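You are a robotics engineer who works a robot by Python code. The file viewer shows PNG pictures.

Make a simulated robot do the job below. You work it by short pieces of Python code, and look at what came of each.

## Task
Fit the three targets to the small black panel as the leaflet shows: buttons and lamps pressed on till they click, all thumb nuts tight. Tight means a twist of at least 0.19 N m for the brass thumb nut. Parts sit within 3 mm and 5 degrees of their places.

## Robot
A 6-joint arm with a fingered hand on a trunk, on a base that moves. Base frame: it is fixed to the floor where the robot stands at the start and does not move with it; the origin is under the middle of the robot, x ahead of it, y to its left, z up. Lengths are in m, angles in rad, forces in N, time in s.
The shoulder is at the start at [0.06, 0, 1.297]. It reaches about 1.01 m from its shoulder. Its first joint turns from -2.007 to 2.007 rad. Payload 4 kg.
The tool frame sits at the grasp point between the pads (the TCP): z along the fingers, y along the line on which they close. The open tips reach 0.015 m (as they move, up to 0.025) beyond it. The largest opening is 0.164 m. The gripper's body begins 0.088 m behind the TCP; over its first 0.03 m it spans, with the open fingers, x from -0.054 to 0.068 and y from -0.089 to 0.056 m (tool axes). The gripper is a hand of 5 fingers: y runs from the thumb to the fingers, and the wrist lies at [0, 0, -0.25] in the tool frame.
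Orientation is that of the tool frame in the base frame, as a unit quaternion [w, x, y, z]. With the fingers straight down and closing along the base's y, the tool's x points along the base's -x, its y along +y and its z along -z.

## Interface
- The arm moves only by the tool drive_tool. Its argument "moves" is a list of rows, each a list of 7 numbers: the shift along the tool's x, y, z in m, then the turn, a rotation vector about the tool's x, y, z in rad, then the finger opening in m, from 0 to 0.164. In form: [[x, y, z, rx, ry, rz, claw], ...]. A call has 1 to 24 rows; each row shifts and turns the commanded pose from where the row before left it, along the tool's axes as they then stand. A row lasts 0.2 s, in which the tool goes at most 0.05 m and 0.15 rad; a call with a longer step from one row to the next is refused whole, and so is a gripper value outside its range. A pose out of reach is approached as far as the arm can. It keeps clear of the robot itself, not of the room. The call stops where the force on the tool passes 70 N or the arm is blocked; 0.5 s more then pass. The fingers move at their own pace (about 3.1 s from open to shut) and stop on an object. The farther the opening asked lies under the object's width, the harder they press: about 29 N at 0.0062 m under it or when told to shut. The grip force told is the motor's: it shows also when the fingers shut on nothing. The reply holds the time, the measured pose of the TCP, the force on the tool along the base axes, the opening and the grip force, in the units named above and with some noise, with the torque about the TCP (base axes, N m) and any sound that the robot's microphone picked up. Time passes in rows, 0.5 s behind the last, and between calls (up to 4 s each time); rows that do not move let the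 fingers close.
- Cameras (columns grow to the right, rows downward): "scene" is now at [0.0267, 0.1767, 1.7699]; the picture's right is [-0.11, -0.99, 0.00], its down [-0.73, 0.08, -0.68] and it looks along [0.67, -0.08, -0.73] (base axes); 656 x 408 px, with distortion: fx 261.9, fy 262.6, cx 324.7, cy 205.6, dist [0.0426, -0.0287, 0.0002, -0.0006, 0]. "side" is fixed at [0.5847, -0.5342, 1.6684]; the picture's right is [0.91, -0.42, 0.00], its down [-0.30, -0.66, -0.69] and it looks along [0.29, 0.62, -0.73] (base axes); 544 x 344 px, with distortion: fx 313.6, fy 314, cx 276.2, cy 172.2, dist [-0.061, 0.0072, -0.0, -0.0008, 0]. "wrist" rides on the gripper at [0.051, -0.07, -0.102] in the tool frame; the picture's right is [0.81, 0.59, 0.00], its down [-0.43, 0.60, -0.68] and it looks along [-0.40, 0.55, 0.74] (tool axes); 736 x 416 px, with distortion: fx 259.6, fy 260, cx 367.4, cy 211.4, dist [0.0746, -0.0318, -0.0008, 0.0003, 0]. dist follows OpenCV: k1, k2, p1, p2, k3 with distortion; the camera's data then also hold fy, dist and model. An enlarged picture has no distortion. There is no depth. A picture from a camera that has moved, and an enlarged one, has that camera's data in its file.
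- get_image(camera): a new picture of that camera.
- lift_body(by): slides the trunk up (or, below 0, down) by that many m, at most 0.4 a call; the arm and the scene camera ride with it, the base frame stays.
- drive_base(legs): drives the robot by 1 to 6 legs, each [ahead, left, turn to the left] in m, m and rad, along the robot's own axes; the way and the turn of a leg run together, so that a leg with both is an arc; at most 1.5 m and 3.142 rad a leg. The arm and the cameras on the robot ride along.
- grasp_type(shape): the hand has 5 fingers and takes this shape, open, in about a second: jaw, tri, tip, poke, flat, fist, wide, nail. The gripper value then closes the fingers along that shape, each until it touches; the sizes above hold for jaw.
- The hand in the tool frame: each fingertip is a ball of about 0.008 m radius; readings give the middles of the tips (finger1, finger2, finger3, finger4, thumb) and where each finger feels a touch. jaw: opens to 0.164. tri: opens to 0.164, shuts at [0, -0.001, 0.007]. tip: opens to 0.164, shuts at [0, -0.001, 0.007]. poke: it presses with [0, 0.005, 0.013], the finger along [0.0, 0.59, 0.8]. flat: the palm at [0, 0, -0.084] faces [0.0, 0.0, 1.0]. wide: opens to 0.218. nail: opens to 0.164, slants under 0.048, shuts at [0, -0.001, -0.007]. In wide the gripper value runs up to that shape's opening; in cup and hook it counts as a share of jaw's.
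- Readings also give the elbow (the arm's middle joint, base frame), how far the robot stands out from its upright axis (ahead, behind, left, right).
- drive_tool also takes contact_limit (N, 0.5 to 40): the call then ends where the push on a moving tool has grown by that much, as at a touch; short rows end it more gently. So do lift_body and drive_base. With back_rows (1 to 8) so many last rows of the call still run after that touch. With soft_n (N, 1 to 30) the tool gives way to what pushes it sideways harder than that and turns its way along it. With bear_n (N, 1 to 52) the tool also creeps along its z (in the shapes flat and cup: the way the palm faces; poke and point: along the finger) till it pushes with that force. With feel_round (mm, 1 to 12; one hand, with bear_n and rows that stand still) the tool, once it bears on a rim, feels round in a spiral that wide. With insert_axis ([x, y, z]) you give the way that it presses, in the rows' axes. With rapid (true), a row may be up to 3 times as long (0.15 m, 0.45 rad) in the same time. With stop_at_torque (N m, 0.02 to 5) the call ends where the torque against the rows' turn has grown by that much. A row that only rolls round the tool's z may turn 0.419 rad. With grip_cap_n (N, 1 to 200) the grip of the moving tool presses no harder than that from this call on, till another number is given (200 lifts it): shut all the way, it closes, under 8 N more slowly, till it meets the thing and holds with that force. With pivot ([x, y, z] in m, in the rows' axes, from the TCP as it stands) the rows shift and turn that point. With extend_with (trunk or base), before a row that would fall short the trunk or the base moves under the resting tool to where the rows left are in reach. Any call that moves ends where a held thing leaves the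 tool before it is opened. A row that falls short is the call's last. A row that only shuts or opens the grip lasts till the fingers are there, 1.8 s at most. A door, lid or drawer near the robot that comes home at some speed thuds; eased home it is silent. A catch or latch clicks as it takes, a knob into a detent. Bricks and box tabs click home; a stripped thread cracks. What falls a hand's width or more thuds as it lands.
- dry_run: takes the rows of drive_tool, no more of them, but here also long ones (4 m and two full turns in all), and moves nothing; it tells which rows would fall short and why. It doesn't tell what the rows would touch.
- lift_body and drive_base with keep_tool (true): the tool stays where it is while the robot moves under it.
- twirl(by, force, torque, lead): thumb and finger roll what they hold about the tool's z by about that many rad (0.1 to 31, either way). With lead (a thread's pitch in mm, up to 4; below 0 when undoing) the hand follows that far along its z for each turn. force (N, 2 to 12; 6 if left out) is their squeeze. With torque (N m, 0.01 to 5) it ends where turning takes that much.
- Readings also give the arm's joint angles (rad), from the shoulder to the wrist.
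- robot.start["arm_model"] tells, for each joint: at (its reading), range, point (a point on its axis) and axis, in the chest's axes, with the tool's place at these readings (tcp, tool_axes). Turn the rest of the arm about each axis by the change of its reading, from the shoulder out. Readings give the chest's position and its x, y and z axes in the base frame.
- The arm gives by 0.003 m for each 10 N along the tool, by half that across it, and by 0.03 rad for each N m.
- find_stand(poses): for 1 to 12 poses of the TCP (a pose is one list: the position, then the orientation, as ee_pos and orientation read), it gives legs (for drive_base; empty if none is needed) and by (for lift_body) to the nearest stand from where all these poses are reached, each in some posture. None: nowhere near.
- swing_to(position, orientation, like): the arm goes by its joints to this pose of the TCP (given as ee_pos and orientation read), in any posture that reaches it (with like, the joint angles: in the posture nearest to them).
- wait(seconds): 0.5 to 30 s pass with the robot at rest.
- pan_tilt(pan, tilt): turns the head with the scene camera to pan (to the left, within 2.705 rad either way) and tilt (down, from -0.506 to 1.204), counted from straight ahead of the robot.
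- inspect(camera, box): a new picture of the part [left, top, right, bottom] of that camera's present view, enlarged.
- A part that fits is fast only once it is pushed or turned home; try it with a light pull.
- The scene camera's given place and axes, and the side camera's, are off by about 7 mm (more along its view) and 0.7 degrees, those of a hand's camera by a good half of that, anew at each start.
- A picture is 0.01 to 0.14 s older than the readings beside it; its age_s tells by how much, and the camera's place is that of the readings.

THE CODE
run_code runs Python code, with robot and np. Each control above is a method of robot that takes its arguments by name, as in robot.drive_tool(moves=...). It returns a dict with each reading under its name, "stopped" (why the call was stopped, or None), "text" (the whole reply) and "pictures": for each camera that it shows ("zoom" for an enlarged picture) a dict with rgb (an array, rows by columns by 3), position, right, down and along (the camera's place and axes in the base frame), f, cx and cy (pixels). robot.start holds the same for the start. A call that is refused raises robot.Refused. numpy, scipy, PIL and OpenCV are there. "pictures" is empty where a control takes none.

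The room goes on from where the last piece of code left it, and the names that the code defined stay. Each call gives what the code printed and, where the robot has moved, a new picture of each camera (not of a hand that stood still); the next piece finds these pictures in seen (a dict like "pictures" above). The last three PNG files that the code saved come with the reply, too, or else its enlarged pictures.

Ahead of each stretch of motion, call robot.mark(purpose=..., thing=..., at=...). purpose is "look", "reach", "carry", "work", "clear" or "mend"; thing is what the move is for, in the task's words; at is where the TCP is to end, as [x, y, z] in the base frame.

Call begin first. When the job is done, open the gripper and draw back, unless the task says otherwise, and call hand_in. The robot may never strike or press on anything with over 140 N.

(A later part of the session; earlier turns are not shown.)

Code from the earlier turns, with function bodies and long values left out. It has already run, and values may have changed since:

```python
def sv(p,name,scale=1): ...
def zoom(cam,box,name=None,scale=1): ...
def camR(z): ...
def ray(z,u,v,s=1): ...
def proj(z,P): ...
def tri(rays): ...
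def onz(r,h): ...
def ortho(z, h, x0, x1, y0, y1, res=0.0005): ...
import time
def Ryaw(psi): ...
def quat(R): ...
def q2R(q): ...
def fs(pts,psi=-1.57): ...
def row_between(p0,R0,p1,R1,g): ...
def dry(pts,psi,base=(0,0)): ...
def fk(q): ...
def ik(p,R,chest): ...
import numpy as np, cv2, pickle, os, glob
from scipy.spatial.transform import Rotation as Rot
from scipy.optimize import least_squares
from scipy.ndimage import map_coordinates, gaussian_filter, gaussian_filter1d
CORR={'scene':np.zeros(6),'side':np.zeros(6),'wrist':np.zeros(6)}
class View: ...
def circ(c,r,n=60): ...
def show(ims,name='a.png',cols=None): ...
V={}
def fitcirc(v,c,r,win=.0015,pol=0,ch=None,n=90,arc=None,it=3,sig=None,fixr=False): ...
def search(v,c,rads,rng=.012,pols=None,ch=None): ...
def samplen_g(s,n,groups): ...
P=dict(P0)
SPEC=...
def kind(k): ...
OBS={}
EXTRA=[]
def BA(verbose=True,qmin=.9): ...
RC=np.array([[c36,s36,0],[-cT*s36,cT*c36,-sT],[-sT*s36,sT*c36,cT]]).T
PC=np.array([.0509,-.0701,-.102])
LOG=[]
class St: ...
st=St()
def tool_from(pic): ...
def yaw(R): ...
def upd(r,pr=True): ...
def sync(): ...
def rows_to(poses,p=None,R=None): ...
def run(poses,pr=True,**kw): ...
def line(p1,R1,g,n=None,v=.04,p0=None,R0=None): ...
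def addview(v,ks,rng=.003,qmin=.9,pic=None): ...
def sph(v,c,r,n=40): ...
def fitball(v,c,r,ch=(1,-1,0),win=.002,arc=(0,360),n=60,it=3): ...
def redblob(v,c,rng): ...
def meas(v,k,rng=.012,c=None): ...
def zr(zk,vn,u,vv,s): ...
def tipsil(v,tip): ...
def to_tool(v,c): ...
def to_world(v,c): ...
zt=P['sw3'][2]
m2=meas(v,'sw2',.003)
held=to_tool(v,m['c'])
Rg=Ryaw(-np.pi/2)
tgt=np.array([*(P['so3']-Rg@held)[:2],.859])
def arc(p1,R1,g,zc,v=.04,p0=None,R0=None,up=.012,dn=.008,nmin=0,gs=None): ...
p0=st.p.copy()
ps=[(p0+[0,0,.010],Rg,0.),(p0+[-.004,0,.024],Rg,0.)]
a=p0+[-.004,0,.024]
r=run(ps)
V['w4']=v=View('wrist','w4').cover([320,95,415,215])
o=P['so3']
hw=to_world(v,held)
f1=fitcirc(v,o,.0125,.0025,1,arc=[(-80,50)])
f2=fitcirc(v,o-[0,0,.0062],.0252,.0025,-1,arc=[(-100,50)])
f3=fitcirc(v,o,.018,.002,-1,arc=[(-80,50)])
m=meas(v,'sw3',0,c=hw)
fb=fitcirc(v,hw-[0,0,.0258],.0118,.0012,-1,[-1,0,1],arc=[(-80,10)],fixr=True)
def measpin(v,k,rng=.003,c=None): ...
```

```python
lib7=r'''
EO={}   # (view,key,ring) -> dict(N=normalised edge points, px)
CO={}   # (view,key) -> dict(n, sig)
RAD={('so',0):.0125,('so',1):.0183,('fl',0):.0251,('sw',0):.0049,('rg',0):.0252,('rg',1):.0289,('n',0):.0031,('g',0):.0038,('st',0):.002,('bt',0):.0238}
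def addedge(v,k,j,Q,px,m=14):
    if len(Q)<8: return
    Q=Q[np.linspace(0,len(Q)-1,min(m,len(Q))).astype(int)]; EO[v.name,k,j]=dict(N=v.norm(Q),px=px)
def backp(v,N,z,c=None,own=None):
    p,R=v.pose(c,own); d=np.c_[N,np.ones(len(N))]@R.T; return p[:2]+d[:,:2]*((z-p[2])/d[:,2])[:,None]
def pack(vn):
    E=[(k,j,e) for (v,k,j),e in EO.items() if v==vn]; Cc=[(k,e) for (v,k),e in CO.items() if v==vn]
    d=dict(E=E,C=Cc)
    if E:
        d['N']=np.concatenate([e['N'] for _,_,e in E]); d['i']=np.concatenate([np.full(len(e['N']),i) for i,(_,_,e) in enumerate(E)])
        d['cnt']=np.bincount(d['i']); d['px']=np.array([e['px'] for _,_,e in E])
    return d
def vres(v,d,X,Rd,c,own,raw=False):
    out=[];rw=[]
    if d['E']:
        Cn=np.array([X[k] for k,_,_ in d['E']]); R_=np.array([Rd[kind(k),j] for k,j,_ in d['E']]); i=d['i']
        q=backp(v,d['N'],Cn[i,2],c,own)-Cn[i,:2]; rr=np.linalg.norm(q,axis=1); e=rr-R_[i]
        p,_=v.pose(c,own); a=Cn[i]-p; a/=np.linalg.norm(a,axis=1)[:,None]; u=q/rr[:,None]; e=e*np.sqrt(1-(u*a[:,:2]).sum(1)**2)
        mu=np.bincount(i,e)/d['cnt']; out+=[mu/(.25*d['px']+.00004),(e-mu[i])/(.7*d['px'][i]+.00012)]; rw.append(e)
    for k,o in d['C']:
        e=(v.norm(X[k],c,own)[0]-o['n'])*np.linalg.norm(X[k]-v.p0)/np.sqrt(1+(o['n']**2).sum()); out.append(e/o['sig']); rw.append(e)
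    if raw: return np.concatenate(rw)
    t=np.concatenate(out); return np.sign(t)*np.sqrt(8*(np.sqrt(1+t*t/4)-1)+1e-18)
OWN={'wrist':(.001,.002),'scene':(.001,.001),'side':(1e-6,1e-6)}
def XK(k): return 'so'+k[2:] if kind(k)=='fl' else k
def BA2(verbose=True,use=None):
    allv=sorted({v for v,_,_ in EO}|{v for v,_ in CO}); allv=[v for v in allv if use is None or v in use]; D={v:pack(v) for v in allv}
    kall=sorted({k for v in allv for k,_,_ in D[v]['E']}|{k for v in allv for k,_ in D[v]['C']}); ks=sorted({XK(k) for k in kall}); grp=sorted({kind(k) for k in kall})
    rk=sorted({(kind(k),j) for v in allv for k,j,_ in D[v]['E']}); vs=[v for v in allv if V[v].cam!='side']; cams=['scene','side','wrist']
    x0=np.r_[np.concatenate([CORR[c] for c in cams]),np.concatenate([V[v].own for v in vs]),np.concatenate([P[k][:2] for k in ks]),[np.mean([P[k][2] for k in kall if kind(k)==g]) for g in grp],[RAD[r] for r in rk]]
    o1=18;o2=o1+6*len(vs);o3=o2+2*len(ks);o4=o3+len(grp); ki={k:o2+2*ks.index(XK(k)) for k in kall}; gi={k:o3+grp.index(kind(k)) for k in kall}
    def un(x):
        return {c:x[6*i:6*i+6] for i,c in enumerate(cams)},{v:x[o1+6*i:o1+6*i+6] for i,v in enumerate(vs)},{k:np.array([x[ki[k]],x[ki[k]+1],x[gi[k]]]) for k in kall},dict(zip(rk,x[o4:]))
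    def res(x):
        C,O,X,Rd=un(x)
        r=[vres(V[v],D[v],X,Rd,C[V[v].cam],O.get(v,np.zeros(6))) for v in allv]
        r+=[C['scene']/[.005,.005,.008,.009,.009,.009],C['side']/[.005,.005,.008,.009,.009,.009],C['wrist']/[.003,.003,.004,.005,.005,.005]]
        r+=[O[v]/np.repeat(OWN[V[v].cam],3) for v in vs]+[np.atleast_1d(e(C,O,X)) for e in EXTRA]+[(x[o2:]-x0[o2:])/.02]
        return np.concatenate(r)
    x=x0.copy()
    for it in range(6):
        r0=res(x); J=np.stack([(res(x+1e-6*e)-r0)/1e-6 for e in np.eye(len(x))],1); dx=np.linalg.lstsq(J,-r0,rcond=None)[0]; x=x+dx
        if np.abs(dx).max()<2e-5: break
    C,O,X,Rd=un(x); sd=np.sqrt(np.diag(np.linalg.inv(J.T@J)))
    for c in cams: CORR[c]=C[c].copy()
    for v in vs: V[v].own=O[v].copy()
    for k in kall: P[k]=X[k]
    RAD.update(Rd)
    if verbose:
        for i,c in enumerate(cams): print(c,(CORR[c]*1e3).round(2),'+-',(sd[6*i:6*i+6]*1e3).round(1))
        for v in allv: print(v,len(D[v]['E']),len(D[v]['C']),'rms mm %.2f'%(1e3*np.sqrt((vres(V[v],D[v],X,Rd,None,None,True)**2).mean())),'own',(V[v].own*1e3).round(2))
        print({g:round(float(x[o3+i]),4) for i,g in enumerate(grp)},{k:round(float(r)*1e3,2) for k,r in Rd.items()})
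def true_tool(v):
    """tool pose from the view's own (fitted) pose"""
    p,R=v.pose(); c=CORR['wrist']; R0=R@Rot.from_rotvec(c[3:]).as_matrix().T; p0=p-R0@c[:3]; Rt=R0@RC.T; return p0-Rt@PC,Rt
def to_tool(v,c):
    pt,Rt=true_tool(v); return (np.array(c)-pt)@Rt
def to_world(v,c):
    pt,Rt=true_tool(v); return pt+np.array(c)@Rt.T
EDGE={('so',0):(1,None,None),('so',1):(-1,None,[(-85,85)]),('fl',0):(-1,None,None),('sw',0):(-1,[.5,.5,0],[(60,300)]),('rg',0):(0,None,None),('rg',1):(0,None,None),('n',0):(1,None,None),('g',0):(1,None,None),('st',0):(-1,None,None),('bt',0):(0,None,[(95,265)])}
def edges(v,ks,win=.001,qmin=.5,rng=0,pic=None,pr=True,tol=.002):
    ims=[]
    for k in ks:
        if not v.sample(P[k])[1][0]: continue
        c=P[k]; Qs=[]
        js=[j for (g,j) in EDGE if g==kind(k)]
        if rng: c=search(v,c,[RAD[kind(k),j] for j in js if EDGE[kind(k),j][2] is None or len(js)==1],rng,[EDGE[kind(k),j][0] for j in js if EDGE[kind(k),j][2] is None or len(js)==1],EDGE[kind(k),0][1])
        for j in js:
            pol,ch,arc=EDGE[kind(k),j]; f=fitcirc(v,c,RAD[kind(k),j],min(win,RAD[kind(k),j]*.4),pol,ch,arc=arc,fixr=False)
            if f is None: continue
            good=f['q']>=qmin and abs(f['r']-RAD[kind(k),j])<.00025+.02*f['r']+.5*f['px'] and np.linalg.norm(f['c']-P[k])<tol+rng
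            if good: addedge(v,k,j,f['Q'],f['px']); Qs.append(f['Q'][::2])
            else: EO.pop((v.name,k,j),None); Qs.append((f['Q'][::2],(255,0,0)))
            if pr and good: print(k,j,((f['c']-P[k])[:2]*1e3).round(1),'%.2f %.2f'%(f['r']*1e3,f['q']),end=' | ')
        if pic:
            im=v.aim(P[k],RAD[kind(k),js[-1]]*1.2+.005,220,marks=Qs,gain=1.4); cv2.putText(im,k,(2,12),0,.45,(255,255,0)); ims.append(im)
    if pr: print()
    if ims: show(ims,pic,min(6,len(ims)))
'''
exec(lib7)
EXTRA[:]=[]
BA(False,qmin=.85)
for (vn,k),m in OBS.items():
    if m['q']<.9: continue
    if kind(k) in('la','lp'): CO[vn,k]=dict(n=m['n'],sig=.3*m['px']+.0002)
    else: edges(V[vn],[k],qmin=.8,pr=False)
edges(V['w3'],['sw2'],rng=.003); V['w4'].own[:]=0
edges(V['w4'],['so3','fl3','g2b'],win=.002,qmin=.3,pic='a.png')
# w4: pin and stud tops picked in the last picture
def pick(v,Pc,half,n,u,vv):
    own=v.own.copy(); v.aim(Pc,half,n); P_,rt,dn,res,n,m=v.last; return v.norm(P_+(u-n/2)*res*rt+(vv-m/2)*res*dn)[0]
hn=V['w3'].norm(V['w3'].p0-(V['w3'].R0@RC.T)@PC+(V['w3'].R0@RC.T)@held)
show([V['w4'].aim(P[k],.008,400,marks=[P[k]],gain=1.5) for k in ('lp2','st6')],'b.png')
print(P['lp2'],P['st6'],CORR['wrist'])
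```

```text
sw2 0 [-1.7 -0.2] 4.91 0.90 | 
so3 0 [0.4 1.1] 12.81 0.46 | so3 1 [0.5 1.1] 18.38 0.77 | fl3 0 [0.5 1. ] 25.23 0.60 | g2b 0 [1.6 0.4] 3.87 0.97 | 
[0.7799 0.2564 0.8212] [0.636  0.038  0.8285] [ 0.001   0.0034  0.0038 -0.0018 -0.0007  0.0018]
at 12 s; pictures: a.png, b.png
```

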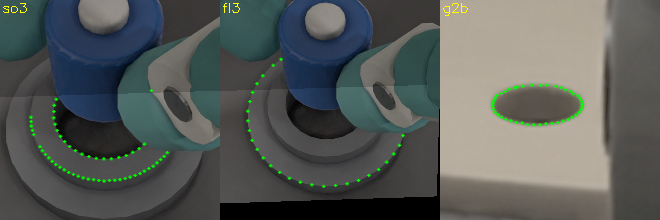

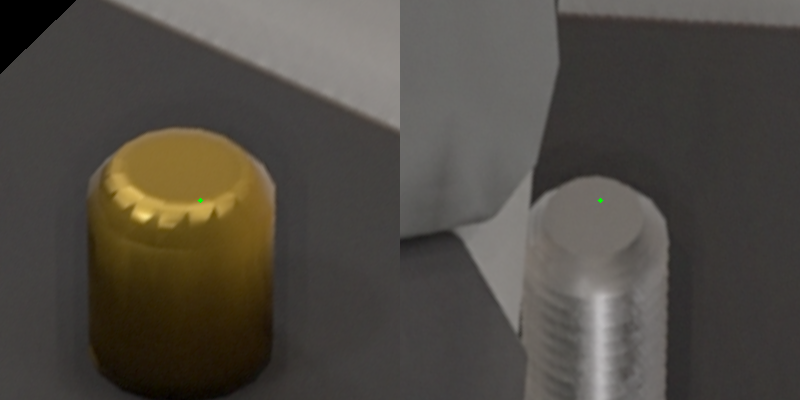

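```python
def XK(k): return 'so'+k[2:] if kind(k)=='fl' else ('lp'+k[2:] if kind(k)=='lq' else k)
for i in '123': P['lq'+i]=P['lp'+i]+[0,0,.0007]
CO['w4','lq2']=dict(n=pick(V['w4'],P['lp2'],.008,400,180,165),sig=.00015)
CO['w4','st6']=dict(n=pick(V['w4'],P['st6'],.008,400,193,216),sig=.00015)
def camtool(c): return PC+RC@c[:3],RC@Rot.from_rotvec(c[3:]).as_matrix()
def fing_n(v,tip):
    c=to_world(v,tip); raw=v.aim(c,.016,400).astype(float); P_,rt,dn,res,n,m=v.last
    mask=gaussian_filter(raw[...,1]-raw[...,0],1.5)>10; xs=np.nonzero(mask[170:200].mean(0)>.5)[0]; mid=(xs.min()+xs.max())/2
    bot=np.nonzero(mask[:,int(mid)-12:int(mid)+12].mean(1)>.5)[0].max()+1
    return v.norm(P_+(mid-200)*res*rt+(bot-200)*res*dn)[0],np.array(tip)
FN=[fing_n(V['w0'],[-0.0528,0.0724,0.0074]),fing_n(V['w1'],[-0.0528,0.0724,0.0074]),fing_n(V['w2'],[-0.0139,0.0199,0.0051])]
print([f[0] for f in FN])
HN=meas(V['w3'],'sw3',0,c=to_world(V['w3'],held))['n']
def ex_f(C,O,X):
    pc,Rc=camtool(C['wrist']); out=[]
    for n,tip in FN[1:]:
        d=Rc@np.r_[n,1]; d/=np.linalg.norm(d); w=tip-pc; w=w-d*(w@d); lat=w@RC[:,0]; out+=[lat/.0004,(np.sqrt(w@w-lat**2)-.0083)/.0007]
    v=V['w3']; p,R=v.pose(C['wrist'],O['w3']); d=R@np.r_[HN,1]; t=(X['sw2'][2]-p[2])/d[2]; q=pc+Rc@np.r_[HN,1]*t
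    return np.r_[out,(q[:2]-[.0004,-.0009])/.0003]
EXTRA[:]=[ex_f]
t=time.time(); BA2(); print(time.time()-t)
print(ex_f(CORR,{k:v.own for k,v in V.items()},P))
for n in ['w0','w1','w2','w3','w4']:
    p,R=true_tool(V[n]); print(n,p,'yaw %.2f'%np.degrees(yaw(R)),(R[:2,2]*1e3).round(1))
for k in sorted(P): 
    if kind(k) in('so','st','lp','sw'): print(k,P[k],end='; ')
```

```text
[array([-0.0054,  0.2206]), array([-0.0059,  0.221 ]), array([-0.0087, -0.0272])]
scene [  3.25   5.97  -2.59  -2.61 -19.1    5.71] +- [1.6 1.5 2.2 1.2 1.7 1.5]
side [ 2.58 -1.48 -0.46  2.12  0.69  2.76] +- [1.4 1.  2.  0.7 1.5 1.5]
wrist [ 1.39  3.93  3.55 -1.82 -0.96  1.73] +- [0.3 0.5 0.9 1.3 1.7 1.8]
sc0 34 6 rms mm 0.14 own [ 0.11  0.4   0.21 -0.63  0.26 -0.32]
sc1 33 6 rms mm 0.10 own [ 0.13 -0.47  0.05  0.54  0.17  0.45]
sc2 19 6 rms mm 0.10 own [-0.45 -0.02 -0.39  0.33 -0.42 -0.01]
sd0 36 6 rms mm 0.11 own [0. 0. 0. 0. 0. 0.]
w0 22 2 rms mm 0.13 own [-0.31  0.49 -0.82 -0.94  0.53 -0.1 ]
w1 19 3 rms mm 0.09 own [ 0.38  0.2   0.61  1.32 -1.09 -0.6 ]
w2 3 0 rms mm 0.06 own [-0.53  0.09  0.62 -0.13 -0.06  0.29]
w3 1 0 rms mm 0.04 own [ 1.15  0.34  0.05  0.27 -0.45  0.12]
w4 4 2 rms mm 0.04 own [-0.54 -0.98 -0.37 -0.13  0.36 -0.13]
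{'fl': 0.8192, 'g': 0.8031, 'la': 0.8282, 'lp': 0.822, 'lq': 0.8224, 'n': 0.8242, 'rg': 0.8354, 'so': 0.8252, 'st': 0.8293, 'sw': 0.8359} {('fl', 0): 25.14, ('g', 0): 3.87, ('n', 0): 3.2, ('rg', 0): 25.7, ('rg', 1): 29.46, ('so', 0): 12.68, ('so', 1): 18.25, ('st', 0): 2.01, ('sw', 0): 4.9}
8.253219842910767
[-0.2235 -0.7497  1.3226  0.9996  0.4406  0.6915]
w0 [ 0.5054 -0.1234  1.0923] yaw 0.01 [-0.1  0.3]
w1 [0.825  0.0643 1.0932] yaw -0.30 [ 0.5 -0.2]
w2 [0.8584 0.0751 0.8753] yaw -90.00 [ 3.5 -0.4]
w3 [0.8589 0.0742 0.8339] yaw -90.00 [-1.1  1.8]
w4 [0.6943 0.0912 0.8607] yaw -89.91 [-2.  -1.1]
lp1 [0.7824 0.4218 0.822 ]; lp2 [0.7799 0.2566 0.822 ]; lp3 [0.7775 0.0918 0.822 ]; so1 [0.6965 0.423  0.8252]; so2 [0.694  0.2578 0.8252]; so3 [0.6918 0.0928 0.8252]; st1 [0.6422 0.4788 0.8293]; st2 [0.6406 0.3687 0.8293]; st3 [0.6398 0.3137 0.8293]; st4 [0.6382 0.2035 0.8293]; st5 [0.6375 0.1486 0.8293]; st6 [0.636  0.0385 0.8293]; sw1 [0.8528 0.4424 0.8359]; sw2 [0.8556 0.114  0.8359]; sw3 [0.8594 0.0755 0.8359];
at 12 s; pictures: none, as the robot has not moved
```

```python
def vsync(v): st.cp,st.cR=true_tool(v)
v=V['w3']; p,R=v.pose(); d=R@np.r_[HN,1]; held=to_tool(v,p+d*(P['sw2'][2]-p[2])/d[2]); print('held',held)
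v=V['w4']; hw=to_world(v,held)
fb=fitcirc(v,hw-[0,0,.0258],.0118,.0012,-1,[-1,0,1],arc=[(-80,10)],fixr=True); hb=to_tool(v,fb['c']); print('bottom',hb,fb['c'],P['so3'])
vsync(v); Rg=st.cR
tg=np.array([*(P['so3']-Rg@np.r_[(held[:2]+hb[:2])/2,hb[2]])[:2],0.]); print(tg-st.cp)
ps=[(tg+[0,0,z],Rg,0.) for z in (.856,.853,.849,.845,.841,.838,.836)]
r=run(ps,contact_limit=3); print(r['fingertips'])
V['w5']=v=View('wrist','w5').cover([320,105,415,230]); v.coverP(P['lp2'],.008)
edges(v,['so3','fl3'],win=.002,qmin=.25)
m=meas(v,'sw3',0,c=to_world(v,held)); print(to_tool(v,m['c']))
show([v.aim(st.p-[0,0,.01],[.04,.035],800,marks=[circ(P['so3'],.01825),circ(P['fl3'],.0251)],gain=1.8)],'a.png')
```

```text
held [ 0.0005 -0.0007 -0.002 ]
bottom [ 0.0002 -0.0005  0.0238] [0.6938 0.0914 0.837 ] [0.6918 0.0928 0.8252]
[-0.0019  0.0013 -0.8607]
t 13.8 p [0.6944 0.0919 0.8415] yaw -89.9 tilt [-1.   0.4] ee-p [-2.5 -0.6  1.7] F [-0.7, -0.7, 0.2] T [0.0, 0.0, 0.03] gap 0.0211 gf 10.1 | touch: [-, [0.0061, 0.0087, 0.0053], [-0.0053, 0.0089, 0.006], -, [0.0, -0.013, 0.0058]] ; joints allow a turn about the tool's z of: [4.363, -3.665] ; stopped in row 7: the force on the tool changed by as much as was asked; the commanded pose now lies on the row's line, as far along as the tool got
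[[0.0894, -0.0288, 0.0048], [0.0101, 0.0147, 0.0064], [-0.0096, 0.0131, 0.0053], [-0.0997, -0.0333, -0.0004], [-0.0003, -0.0182, 0.0061]]
so3 1 [ 1.3 -0.4] 18.34 0.51 | fl3 0 [ 1.2 -0.3] 25.03 0.47 | 
[ 0.0003 -0.0008 -0.002 ]
at 14 s; pictures: scene, wrist, side, a.png
```

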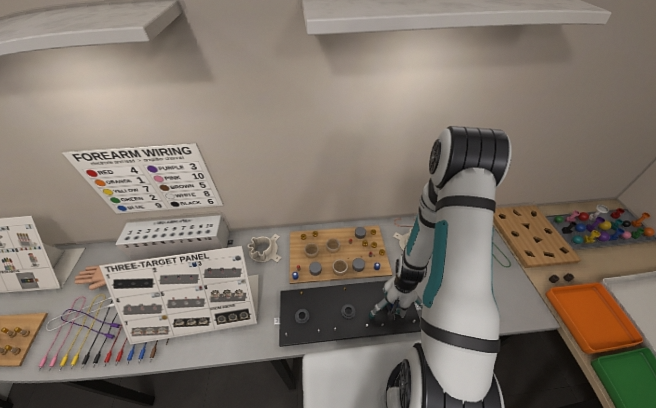

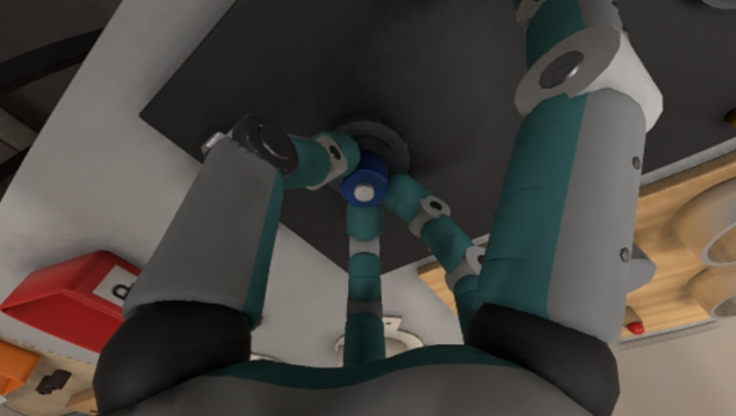

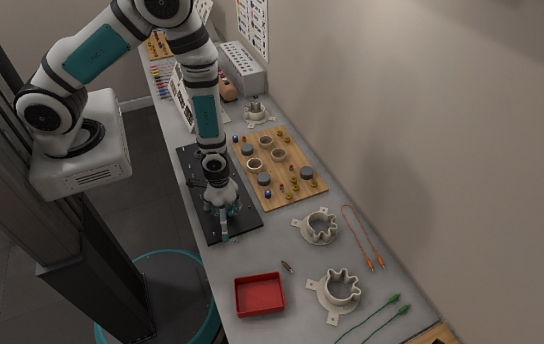

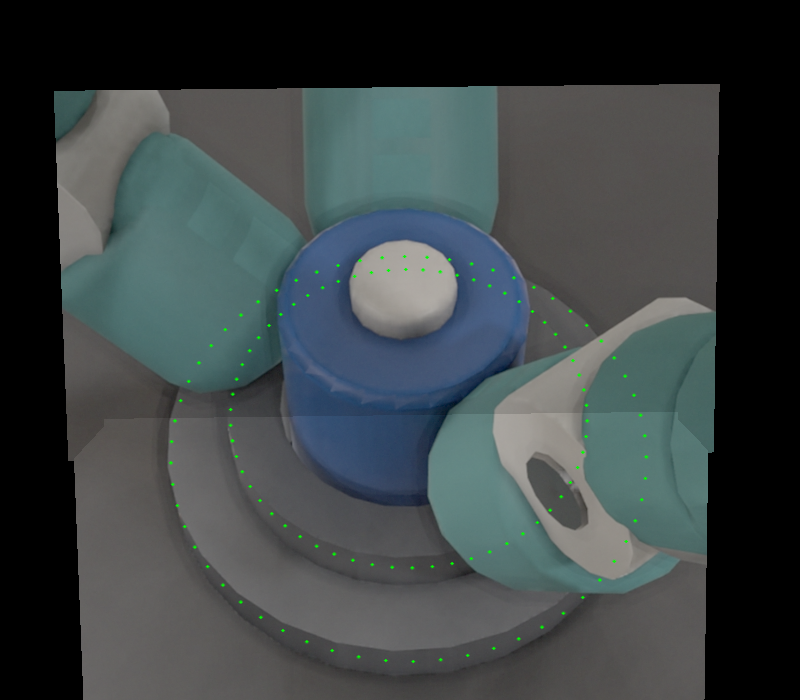

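```python
def locate(v,pr=True,prior=(.001,.0015)):
    d=pack(v.name)
    if not d['E'] and not d['C']: print('no features'); return true_tool(v)
    s=least_squares(lambda o:np.r_[vres(v,d,P,RAD,None,o),o/np.repeat(prior,3)],v.own,x_scale=.001,method='lm'); v.own=s.x
    p,R=true_tool(v); sd=np.sqrt(np.diag(np.linalg.inv(s.jac.T@s.jac)))
    if pr: print('locate',v.name,p,'yaw %.2f'%np.degrees(yaw(R)),'tilt',(R[:2,2]*1e3).round(1),'own',(v.own*1e3).round(1),'sd',(sd[:3]*1e3).round(2),'rms %.2f'%(1e3*np.sqrt((vres(v,d,P,RAD,None,None,True)**2).mean())))
    return p,R
locate(v)
print('plunger top',to_world(v,[.0003,-.0008,-.002]))
sdv=View('side','sd5').coverP(P['so3']+[0,0,.01],.03); scv=View('scene','sc5').coverP(P['so3']+[0,0,.01],.03)
show([u.aim(P['so3']+[0,0,.01],.04,500,marks=[circ(P['so3'],.01825)],gain=1.6) for u in (sdv,scv)]+[v.aim(P['lq2'],.008,500,marks=[P['lq2']])],'a.png')
```

```text
locate w5 [0.6932 0.0923 0.8416] yaw -89.86 tilt [-1.1  0.4] own [-1.2  0.4  0.1 -0.   0.1 -0.1] sd [0.24 0.22 0.36] rms 0.07
plunger top [0.6924 0.0926 0.8436]
at 14 s; pictures: a.png
```

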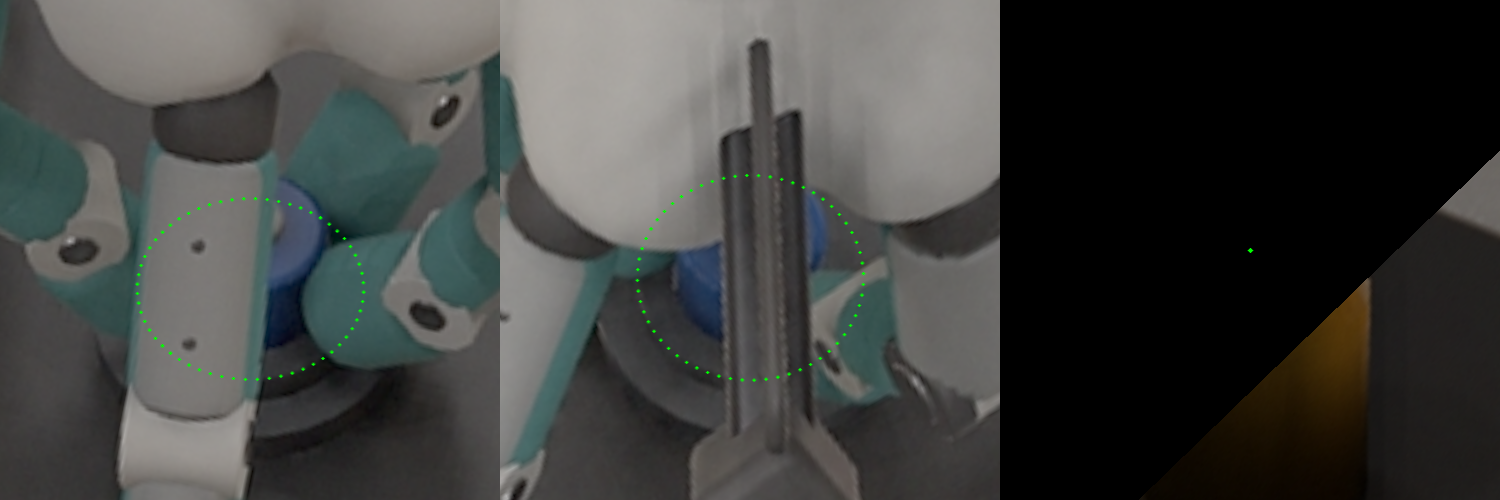

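```python
lib8=r'''
def path(pts,psi1,g,v=.045,rc=.03,a0=.010,a1=.006,acc=.014,turn=(0.08,.95),R0=None,R1=None,wmax=.14):
    """poses along a polyline with round corners; yaw goes to psi1 (unwrapped) between the given shares of the way"""
    pts=[st.cp.copy()]+[np.array(p,float) for p in pts]; R0=st.cR if R0 is None else R0
    D=[pts[0]]
    for i in range(1,len(pts)-1):
        a,b,c=pts[i-1],pts[i],pts[i+1]; r=np.broadcast_to(rc,len(pts)-2)[i-1]
        la=min(r,np.linalg.norm(b-a)*(1 if i==1 else .5)*.999); lc=min(r*2,np.linalg.norm(c-b)*(1 if i==len(pts)-2 else .5)*.999)
        if abs(c[2]-b[2])>np.linalg.norm((c-b)[:2]): la,lc=min(r*2,np.linalg.norm(b-a)*(1 if i==1 else .5)*.999),min(r,np.linalg.norm(c-b)*(1 if i==len(pts)-2 else .5)*.999)
        s=b+(a-b)/np.linalg.norm(a-b)*la; e=b+(c-b)/np.linalg.norm(c-b)*lc
        D+=[(1-t)**2*s+2*t*(1-t)*b+t*t*e for t in np.linspace(0,1,12)]
    D=np.array(D+[pts[-1]]); s=np.r_[0,np.cumsum(np.linalg.norm(np.diff(D,axis=0),axis=1))]; L=s[-1]
    y0=yaw(R0); y0+=2*np.pi*np.round((st.psi-y0)/(2*np.pi)); dy=psi1-y0
    R1=Ryaw(psi1) if R1 is None else R1
    e0=Rot.from_matrix(Ryaw(y0).T@R0).as_rotvec(); e1=Rot.from_matrix(Ryaw(psi1).T@R1).as_rotvec()
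    for n in range(2,80):
        i=np.arange(n); stp=np.minimum(np.minimum(a0+acc*i,a1+acc*(n-1-i)),v)
        if stp.sum()<L: continue
        for cap in np.linspace(.002,v,60):
            if np.minimum(stp,cap).sum()>=L: break
        stp=np.minimum(stp,cap); u=np.cumsum(stp)/stp.sum()
        ia=np.searchsorted(u,turn[0],side='right'); ib=min(n-1,np.searchsorted(u,turn[1]))
        if abs(dy)>.02 and (ib-ia+1)*wmax<abs(dy): continue
        w=np.clip((i-ia+1)/max(ib-ia+1,1),0,1); break
    st.psi_next=psi1
    gs=g if callable(g) else (lambda u:g)
    return [(np.array([np.interp(t*L,s,D[:,k]) for k in range(3)]),Ryaw(y0+dy*ww)@Rot.from_rotvec(e0+(e1-e0)*ww).as_matrix(),gs(t)) for t,ww in zip(u,w)]
def go(ps,**kw):
    while len(ps)>24:
        r=run(ps[:24],**kw); ps=ps[24:]
        if r['stopped']: return r
    r=run(ps,**kw); y=yaw(st.cR); st.psi=y+2*np.pi*np.round((getattr(st,'psi_next',st.psi)-y)/(2*np.pi)); return r
def still(g,n=1,p=None,R=None): return [((st.cp if p is None else np.array(p)).copy(),st.cR if R is None else R,g)]*n
NV=[5]
def wview(ks=(),extra=(),k=5):
    NV[0]+=1; v=V['w%d'%NV[0]]=View('wrist','w%d'%NV[0])
    for key in list(ks)+list(extra):
        c,r=(P[key],max([RAD[g,j] for g,j in RAD if g==kind(key)]+[.006])+.004) if isinstance(key,str) else key
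        u=v.pix(c)[0]
        if not(0<u[0]<736 and 0<u[1]<416): continue
        if v.tiles and v.sample(circ(c,r,12))[1].all(): continue
        v.coverP(c,r,k)
    return v
'''
exec(lib8)
st.psi=-np.pi/2; vsync(v)
robot.mark(purpose='clear',thing='blue switch',at=(st.cp+[0,0,.02]).tolist())
run(still(.040))
robot.mark(purpose='reach',thing='blue switch',at=[*P['sw2'][:2],.834])
hv=np.array([*P['sw2'][:2],.862])
ps=path([[*st.cp[:2],.872],[*hv[:2],.872],hv],-np.pi/2,.040); print(len(ps))
r=go(ps)
v=wview(['sw2','la3','n5','n4','g2b','g2a','bt2','n3'])
edges(v,['sw2','n5','n4','n3','g2b','g2a'],rng=.003,pic='a.png'); locate(v); print('cmd',st.cp)
u=View('side','sd6').coverP(P['so3']+[0,0,.01],.03); m=meas(u,'sw3',.006,c=np.r_[P['so3'][:2],.840]); u2=View('scene','sc6').coverP(P['so3']+[0,0,.01],.03)
p,d=u.ray(m['n']); t=((P['so3']-p)[:2]@d[:2])/(d[:2]@d[:2]); print('seated plunger',p+t*d)
show([u.aim(P['so3']+[0,0,.006],.035,500,marks=[m['Q']],gain=1.6),u2.aim(P['so3']+[0,0,.006],.035,500,gain=1.6)],'b.png')
```

```text
t 15.5 p [0.6943 0.0919 0.8416] yaw -89.9 tilt [-1.2  0.4] ee-p [-2.5 -0.5  1.7] F [0.5, -0.8, 0.8] T [0.0, -0.03, 0.0] gap 0.0402 gf 0.0 | mean force: [0.1, -0.06, 0.13] ; joints allow a turn about the tool's z of: [4.363, -3.665]
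8
t 17.5 p [0.8553 0.1144 0.8628] yaw -90.0 tilt [-2.9  2.2] ee-p [-2.2  2.3  0. ] F [0.1, -0.3, -1.1] T [0.01, -0.02, -0.01] gap 0.0402 gf 0.0 | joints allow a turn about the tool's z of: [3.142, -2.793]
sw2 0 [ 0.5 -0.7] 4.95 0.89 | n4 0 [ 0.5 -1.1] 3.30 0.94 | g2b 0 [ 0.3 -0.5] 3.88 0.99 | 
locate w6 [0.8546 0.1153 0.8631] yaw -89.91 tilt [-4.2  1.8] own [-0.6  0.8  0.4 -0.4  1.3  1.8] sd [0.19 0.16 0.29] rms 0.09
cmd [0.8556 0.114  0.862 ]
seated plunger [0.6915 0.0929 0.8397]
at 17 s; pictures: scene, wrist, side, a.png, b.png
```

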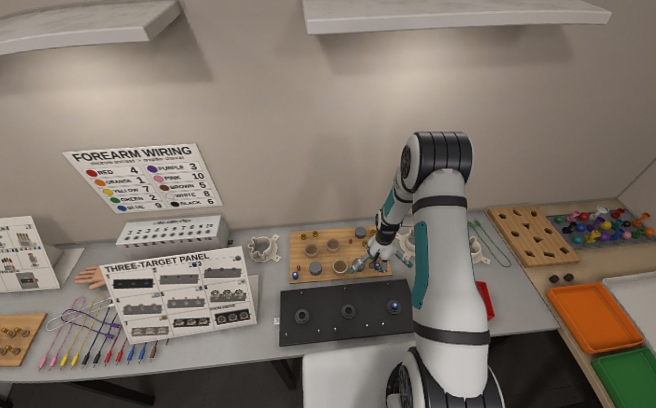

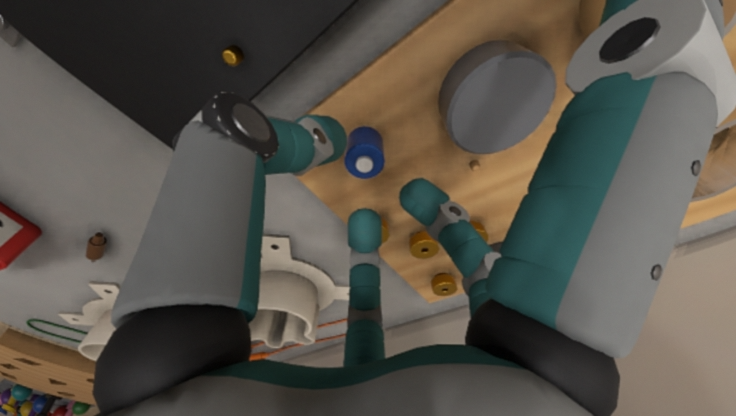

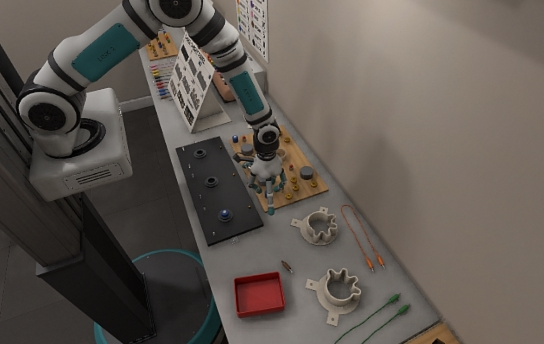

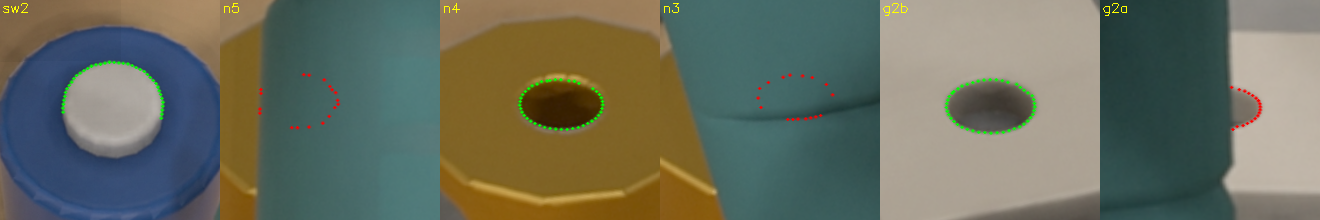

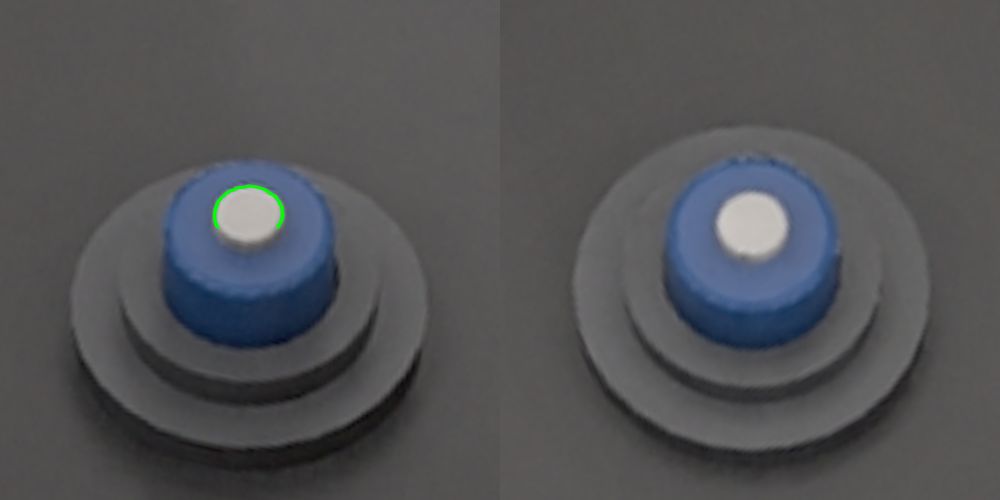

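```python
def grip_rows(pg,Rg,g,gshut=0.):
    ps=path([pg],st.psi,g,a0=.012,a1=.004,R1=Rg); return ps+[(np.array(pg),Rg,g),(np.array(pg),Rg,gshut)]
def chain(ps):
    st.cp_save=(st.cp.copy(),st.cR.copy()) if not getattr(st,'chaining',False) else st.cp_save
    st.chaining=True; st.cp,st.cR=np.array(ps[-1][0]),ps[-1][1]; return ps
def unchain(): st.cp,st.cR=st.cp_save; st.chaining=False
vsync(v); Rg=Ryaw(-np.pi/2); off=np.array([.0004,-.0007,0])
pg=np.r_[(P['sw2']-Rg@off)[:2],.8348]; hv=np.r_[(P['so2']-Rg@off)[:2],.860]
robot.mark(purpose='reach',thing='blue switch',at=pg.tolist())
r=go(grip_rows(pg,Rg,.040),grip_cap_n=10)
robot.mark(purpose='carry',thing='blue switch',at=[*hv[:2],.842])
r=go(path([[*pg[:2],.876],[*hv[:2],.872],hv],-np.pi/2,0.,rc=[.018,.01]))
def touches(r):
    import re
    t=[l for l in r['text'].split('\n') if l.startswith('touch')]
    return np.array([[float(x) for x in m.split(',')] for m in re.findall(r'\[([-0-9., ]+)\]',t[0])]) if t else None
def held_sw(v,zt):
    m=meas(v,'sw3',.002,c=to_world(v,[.0004,-.0007,zt])); h=to_tool(v,m['c'])
    fb=fitcirc(v,m['c']-[0,0,.0258],.0118,.0012,-1,[-1,0,1],arc=[(-80,10)],fixr=True); hb=to_tool(v,fb['c']); print('top',h*1e3,m['r'],'bottom',hb*1e3); return h,hb,m,fb
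v=wview(['fl2','lq1','st4','st5','st3'],[(st.cp-[0,0,.008],.016)])
edges(v,['so2','fl2'],win=.0025,qmin=.25,pic='a.png'); locate(v); print('cmd',st.cp)
h,hb,m,fb=held_sw(v,-.0011)
show([v.aim(st.p-[0,0,.025],[.035,.035],700,marks=[m['Q'],fb['Q'],(circ(P['so2'],.0126),(255,0,0))],gain=1.8)],'b.png')
```

```text
t 19.6 p [0.8564 0.1131 0.8326] yaw -90.0 tilt [4.4 0. ] ee-p [-1.4 -0.4 -0.8] F [0.7, -0.4, -0.6] T [0.0, -0.02, -0.03] gap 0.0201 gf 6.7 | mean force: [-0.33, -0.12, 0.36] ; touch: [-, [0.0076, 0.01, 0.0066], [-0.006, 0.0094, 0.0077], -, [-0.0007, -0.0111, 0.0074]] ; joints allow a turn about the tool's z of: [3.142, -2.793]
t 21.8 p [0.695  0.2556 0.8569] yaw -90.0 tilt [ 3.  -1.3] ee-p [0.  0.5 2. ] F [-0.2, 0.9, 1.3] T [-0.03, 0.0, 0.01] gap 0.0174 gf 7.6 | touch: [-, [0.0083, 0.0106, 0.0068], [-0.0063, 0.0108, 0.0078], -, [0.0003, -0.0115, 0.0074]] ; joints allow a turn about the tool's z of: [5.061, -4.014]
so2 0 [-0.7  0.1] 12.43 0.41 | so2 1 [-0.5 -0.1] 18.16 0.68 | fl2 0 [-0.6 -0. ] 24.83 0.59 | 
locate w7 [0.6949 0.2562 0.8583] yaw -90.03 tilt [ 3.4 -1.4] own [-0.1  0.6  1.4 -0.1 -0.4  0.1] sd [0.26 0.24 0.41] rms 0.06
cmd [0.6947 0.2574 0.86  ]
top [ 1.1551  1.6481 -1.0931] [np.float64(0.004956860231329521)] bottom [ 0.495   1.4089 24.7072]
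at 22 s; pictures: scene, wrist, side, a.png, b.png
```

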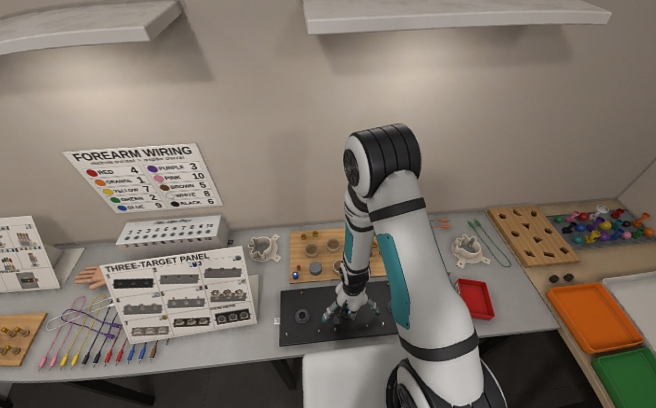

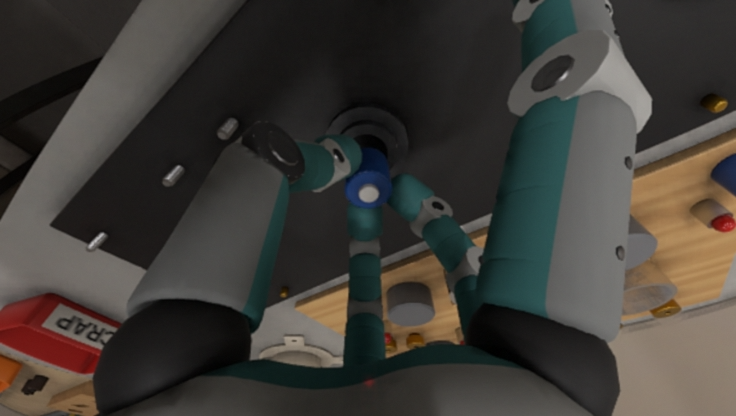

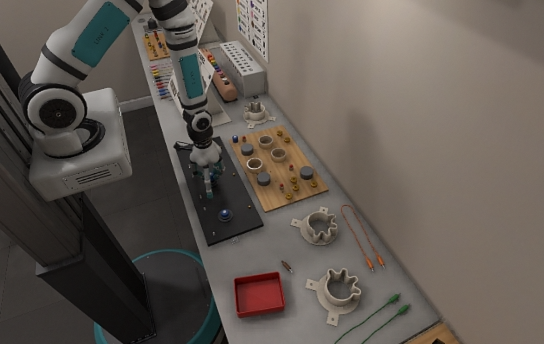

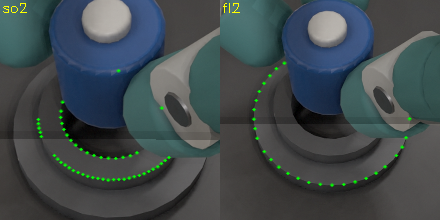

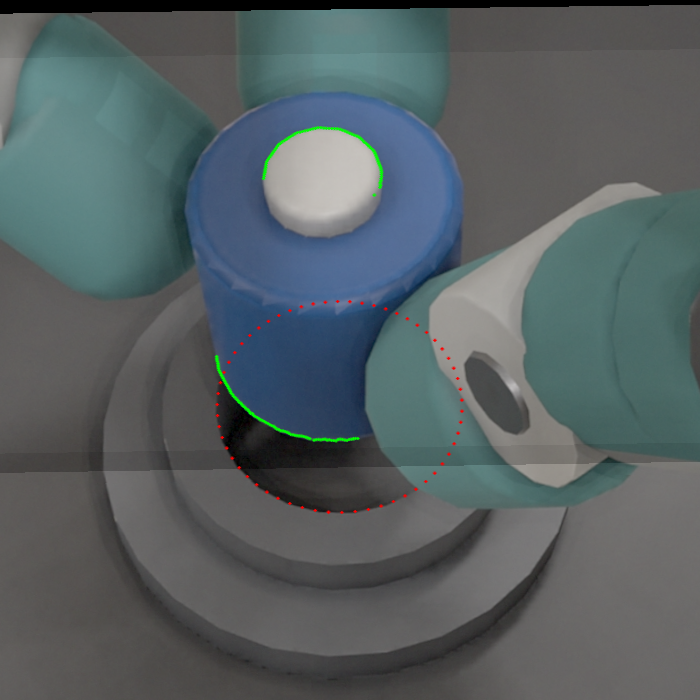

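```python
lib9=r'''
from scipy.spatial import ConvexHull
def silfit(v,c,prof,win=.0015,pol=0,ch=None,part='topsides',n=70,scale=False,it=3,axis=None):
    """outline of an upright turned body, prof=[(r,dz)]; fits a shift across the line of sight"""
    c=np.array(c,float); p,_=v.pose(); sc=1.
    for k in range(it):
        a=c-p; D=np.linalg.norm(a); a/=D; e1=np.cross(a,[0,0,1.]); e1/=np.linalg.norm(e1); e2=-np.cross(a,e1); px=D/v.tiles[0]['f']
        pts=np.concatenate([circ(c+[0,0,dz],r,72) for r,dz in prof]); q=pts-p; q=q*(D/(q@a))[:,None]; uv=np.c_[q@e1,q@e2]
        H=uv[ConvexHull(uv).vertices]; H=np.r_[H,H[:1]]; s=np.r_[0,np.cumsum(np.linalg.norm(np.diff(H,axis=0),axis=1))]
        t=(np.arange(n)+.5)/n*s[-1]; U=np.c_[np.interp(t,s,H[:,0]),np.interp(t,s,H[:,1])]; j=np.searchsorted(s,t)-1; T=H[j+1]-H[j]; T/=np.linalg.norm(T,axis=1)[:,None]; Nn=np.c_[T[:,1],-T[:,0]]
        keep=part(U,Nn) if callable(part) else (Nn[:,1]>-.25 if part=='topsides' else (Nn[:,1]<.25 if part=='botsides' else np.ones(n,bool))); U,Nn=U[keep],Nn[keep]
        w=max(win if k==0 else win/2.5,2.2*px); stp=min(px/2,w/8); rs=np.arange(-w,w+stp/2,stp)
        G=U[:,None]+Nn[:,None]*rs[None,:,None]; o,ok=v.samplen_g(v.norm((c+G[...,:1]*e1+G[...,1:]*e2).reshape(-1,3)),len(U))
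        g=gaussian_filter1d(o,max(.7*px/stp,.8),axis=1,order=1,mode='nearest'); S_=np.linalg.norm(g,axis=2) if pol==0 else pol*(g@(np.array(ch,float) if ch is not None else np.ones(3)/3))
        j=np.argmax(S_[:,1:-1],1)+1; I=np.arange(len(U)); y0,y1,y2=S_[I,j-1],S_[I,j],S_[I,j+1]; ok&=(y1>=y0)&(y1>=y2)&(y1>0)
        if ok.sum()<8: return None
        d=(rs[j]+stp*np.clip(.5*(y0-y2)/np.minimum(y0-2*y1+y2,-1e-9),-1,1))[ok]; Uo,No=U[ok],Nn[ok]
        sol=least_squares(lambda x:np.r_[No@x[:2]+x[2]-d,x[2]*(.05 if scale else 3)],[0,0,0.],loss='cauchy',f_scale=.35*px+.00004,x_scale=.001)
        E=Uo+No*d[:,None]; Q=c+np.outer(E[:,0],e1)+np.outer(E[:,1],e2); c=c+sol.x[0]*e1+sol.x[1]*e2
    inl=np.abs(sol.fun[:-1])<.8*px+.00008
    cond=np.linalg.eigvalsh(No[inl].T@No[inl])[0] if inl.sum()>2 else 0
    return dict(c=c,n=v.norm(c)[0],q=inl.sum()/len(U),px=px,Q=Q[inl],dr=sol.x[2],cond=cond)
PROF={'st':[(.002,0),(.003,-.001),(.003,-.009)],'lq':[(.0027,0),(.0037,-.001),(.0037,-.007)]}
def pins(v,ks,win=.002,pic=None,qmin=.6):
    ims=[]
    for k in ks:
        if not v.sample(P[k])[1][0]: continue
        f=silfit(v,P[k],PROF[kind(k)],win,-1,[1,0,-1] if kind(k)=='lq' else None)
        if f is None: continue
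        good=f['q']>=qmin and f['cond']>3
        if good: CO[v.name,k]=dict(n=f['n'],sig=.3*f['px']+.0001); print(k,((f['c']-P[k])*1e3).round(1),'q %.2f dr %.2f'%(f['q'],f['dr']*1e3),end=' | ')
        else: CO.pop((v.name,k),None)
        im=v.aim(P[k],.009,220,marks=[(f['Q'],(0,255,0) if good else (255,0,0))],gain=1.4); cv2.putText(im,k,(2,12),0,.45,(255,255,0)); ims.append(im)
    print()
    if ims and pic: show(ims,pic,min(6,len(ims)))
def vsync(v,gain=.4):
    p,R=true_tool(v); st.cp=p; st.cR=st.cR@Rot.from_rotvec(gain*Rot.from_matrix(st.cR.T@R).as_rotvec()).as_matrix()
'''
exec(lib9)
for k in ['st6','lq3']: v.coverP(P[k],.008,5)
pins(v,['lq1','lq3','st4','st5','st6'],pic='a.png'); locate(v)
pins(V['w4'],['lq2','st6']); pins(V['w1'],['lq2','lq3']); pins(V['w0'],['lq1','lq3'])
V['w6'].cover([10,10,12,12]) if False else None
BA2(); locate(v)
for k in ['lp1','lp2','lp3','so1','so2','so3']: print(k,P[k])
```

```text
lq1 [ 0.1 -0.1  0.1] q 0.94 dr 0.02 | lq3 [ 0.1 -0.1  0.2] q 1.00 dr -0.03 | st4 [-0.1  0.2 -0.2] q 0.88 dr -0.01 | st5 [-0.2 -0.1  0.1] q 0.88 dr -0.05 | st6 [ 0.   0.7 -1.4] q 0.83 dr -0.45 | 
locate w7 [0.6949 0.2563 0.8586] yaw -90.02 tilt [ 1.3 -2.6] own [ 0.1  0.8  1.7 -1.3  1.8  0.1] sd [0.16 0.12 0.14] rms 0.21
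lq2 [-0.1 -0.1 -0.1] q 0.90 dr 0.02 | st6 [-0.   0.2 -0.1] q 0.73 dr -0.04 | 
lq2 [ 0.2 -0.1 -0.1] q 0.87 dr -0.15 | lq3 [0.4 0.3 0.1] q 0.98 dr -0.36 | 
lq1 [0.1 0.1 0.3] q 1.00 dr -0.11 | lq3 [0.3 0.3 0.5] q 1.00 dr -0.15 | 
scene [  2.67   6.77  -2.53  -1.88 -18.43   5.35] +- [1.5 1.4 2.1 1.2 1.6 1.4]
side [ 2.67 -1.32 -0.45  2.15  0.73  2.39] +- [1.3 1.  1.9 0.7 1.3 1.4]
wrist [ 1.45  3.93  3.11 -1.73 -1.4   0.86] +- [0.3 0.5 0.8 1.1 1.5 1.5]
sc0 34 6 rms mm 0.14 own [ 0.11  0.33  0.25 -0.47  0.31 -0.36]
sc1 33 6 rms mm 0.10 own [ 0.12 -0.44 -0.01  0.48  0.13  0.46]
sc2 19 6 rms mm 0.11 own [-0.46  0.05 -0.39  0.23 -0.43  0.02]
sd0 36 6 rms mm 0.12 own [0. 0. 0. 0. 0. 0.]
w0 22 4 rms mm 0.14 own [-0.2   0.5  -1.24 -0.58  0.74 -0.34]
w1 19 5 rms mm 0.09 own [ 0.52  0.28  0.46  1.5  -0.63 -0.86]
w2 3 0 rms mm 0.06 own [-0.25 -0.25  0.42 -0.04 -0.14  0.27]
w3 1 0 rms mm 0.04 own [ 1.24  0.02  0.07  0.15 -0.5   0.05]
w4 4 2 rms mm 0.05 own [-0.25 -1.3  -0.71  0.14 -0.36 -0.7 ]
w5 2 0 rms mm 0.06 own [-0.85  0.07 -0.22 -0.05  0.18 -0.15]
w6 3 0 rms mm 0.07 own [-0.34  0.44  0.07 -0.24  0.69  1.33]
w7 3 5 rms mm 0.17 own [ 0.32  0.5   1.39 -0.89  0.58 -0.05]
{'fl': 0.819, 'g': 0.8032, 'la': 0.8282, 'lp': 0.8219, 'lq': 0.8223, 'n': 0.8244, 'rg': 0.8355, 'so': 0.8251, 'st': 0.8291, 'sw': 0.8359} {('fl', 0): 25.14, ('g', 0): 3.87, ('n', 0): 3.21, ('rg', 0): 25.7, ('rg', 1): 29.46, ('so', 0): 12.68, ('so', 1): 18.27, ('st', 0): 2.02, ('sw', 0): 4.92}
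locate w7 [0.6952 0.256  0.8583] yaw -90.03 tilt [ 2.6 -2.1] own [ 0.3  0.5  1.4 -0.8  0.5 -0. ] sd [0.15 0.11 0.14] rms 0.17
lp1 [0.7823 0.4214 0.8219]
lp2 [0.78   0.2563 0.8219]
lp3 [0.7778 0.0914 0.8219]
so1 [0.6965 0.4228 0.8251]
so2 [0.6941 0.2576 0.8251]
so3 [0.6919 0.0926 0.8251]
at 22 s; pictures: a.png
```

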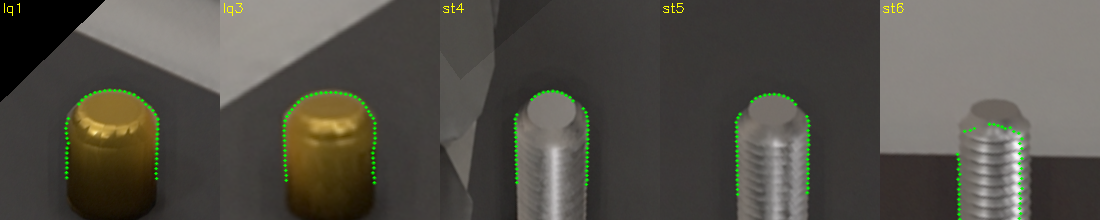

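```python
lib9=lib9.replace("good=f['q']>=qmin and f['cond']>3","good=f['q']>=qmin and f['cond']>3 and abs(f['dr'])<.00015+.5*f['px']"); exec(lib9)
CO.pop(('w7','st6')); locate(v)
h,hb,m,fb=held_sw(v,-.0021)
vsync(v); Rg=st.cR
tg=np.r_[(P['so2']-true_tool(v)[1]@np.r_[.3*h[:2]+.7*hb[:2],hb[2]])[:2],0.]; print(tg-st.cp)
ps=[(tg+[0,0,z],Rg,0.) for z in (.855,.852,.848,.844,.841,.839)]
r=go(ps,contact_limit=3)
v=wview(['fl2','st4','st5','lq3'],[(st.cp-[0,0,.008],.016)])
edges(v,['so2','fl2'],win=.002,qmin=.25); pins(v,['st4','st5','lq3']); locate(v)
m=meas(v,'sw3',0,c=to_world(v,h)); print(to_tool(v,m['c']),m['c'],P['so2'])
show([v.aim(st.p-[0,0,.012],[.035,.03],600,gain=1.8)],'a.png')
```

```text
locate w7 [0.6953 0.2559 0.858 ] yaw -90.00 tilt [ 4.2 -0.7] own [ 0.1  0.2  1.1  0.6 -1.2  0.5] sd [0.14 0.12 0.14] rms 0.06
top [ 1.6537  0.9435 -2.0939] [np.float64(0.004925533715800574)] bottom [ 0.8469  0.8097 23.7063]
[-0.0021  0.0007 -0.858 ]
t 23.5 p [0.6933 0.2572 0.8414] yaw -90.1 tilt [ 2.3 -0.7] ee-p [-1.2  0.   1.3] F [0.0, 0.3, -0.7] T [0.01, 0.0, -0.05] gap 0.0182 gf 7.8 | touch: [-, [0.008, 0.0111, 0.0073], [-0.0061, 0.009, 0.0066], -, [-0.0006, -0.0107, 0.0062]] ; joints allow a turn about the tool's z of: [3.142, -3.316] ; stopped in row 6: the force on the tool changed by as much as was asked; the commanded pose now lies on the row's line, as far along as the tool got
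so2 0 [-0.1  0.3] 13.01 0.26 | so2 1 [-0.5  0.7] 17.91 0.41 | fl2 0 [-0.5  0.4] 24.93 0.42 | 
st5 [-0.2  0.4 -0.5] q 0.79 dr -0.06 | lq3 [-0.5  0.3 -1.2] q 0.96 dr -0.02 | 
locate w8 [0.6932 0.2571 0.842 ] yaw -89.99 tilt [ 4.  -2.7] own [-0.3  0.   0.4 -2.  -1.7  1.2] sd [0.2  0.14 0.22] rms 0.23
[ 0.0017  0.0007 -0.0021] [0.6939 0.2588 0.8441] [0.6941 0.2576 0.8251]
at 24 s; pictures: scene, wrist, side, a.png
```

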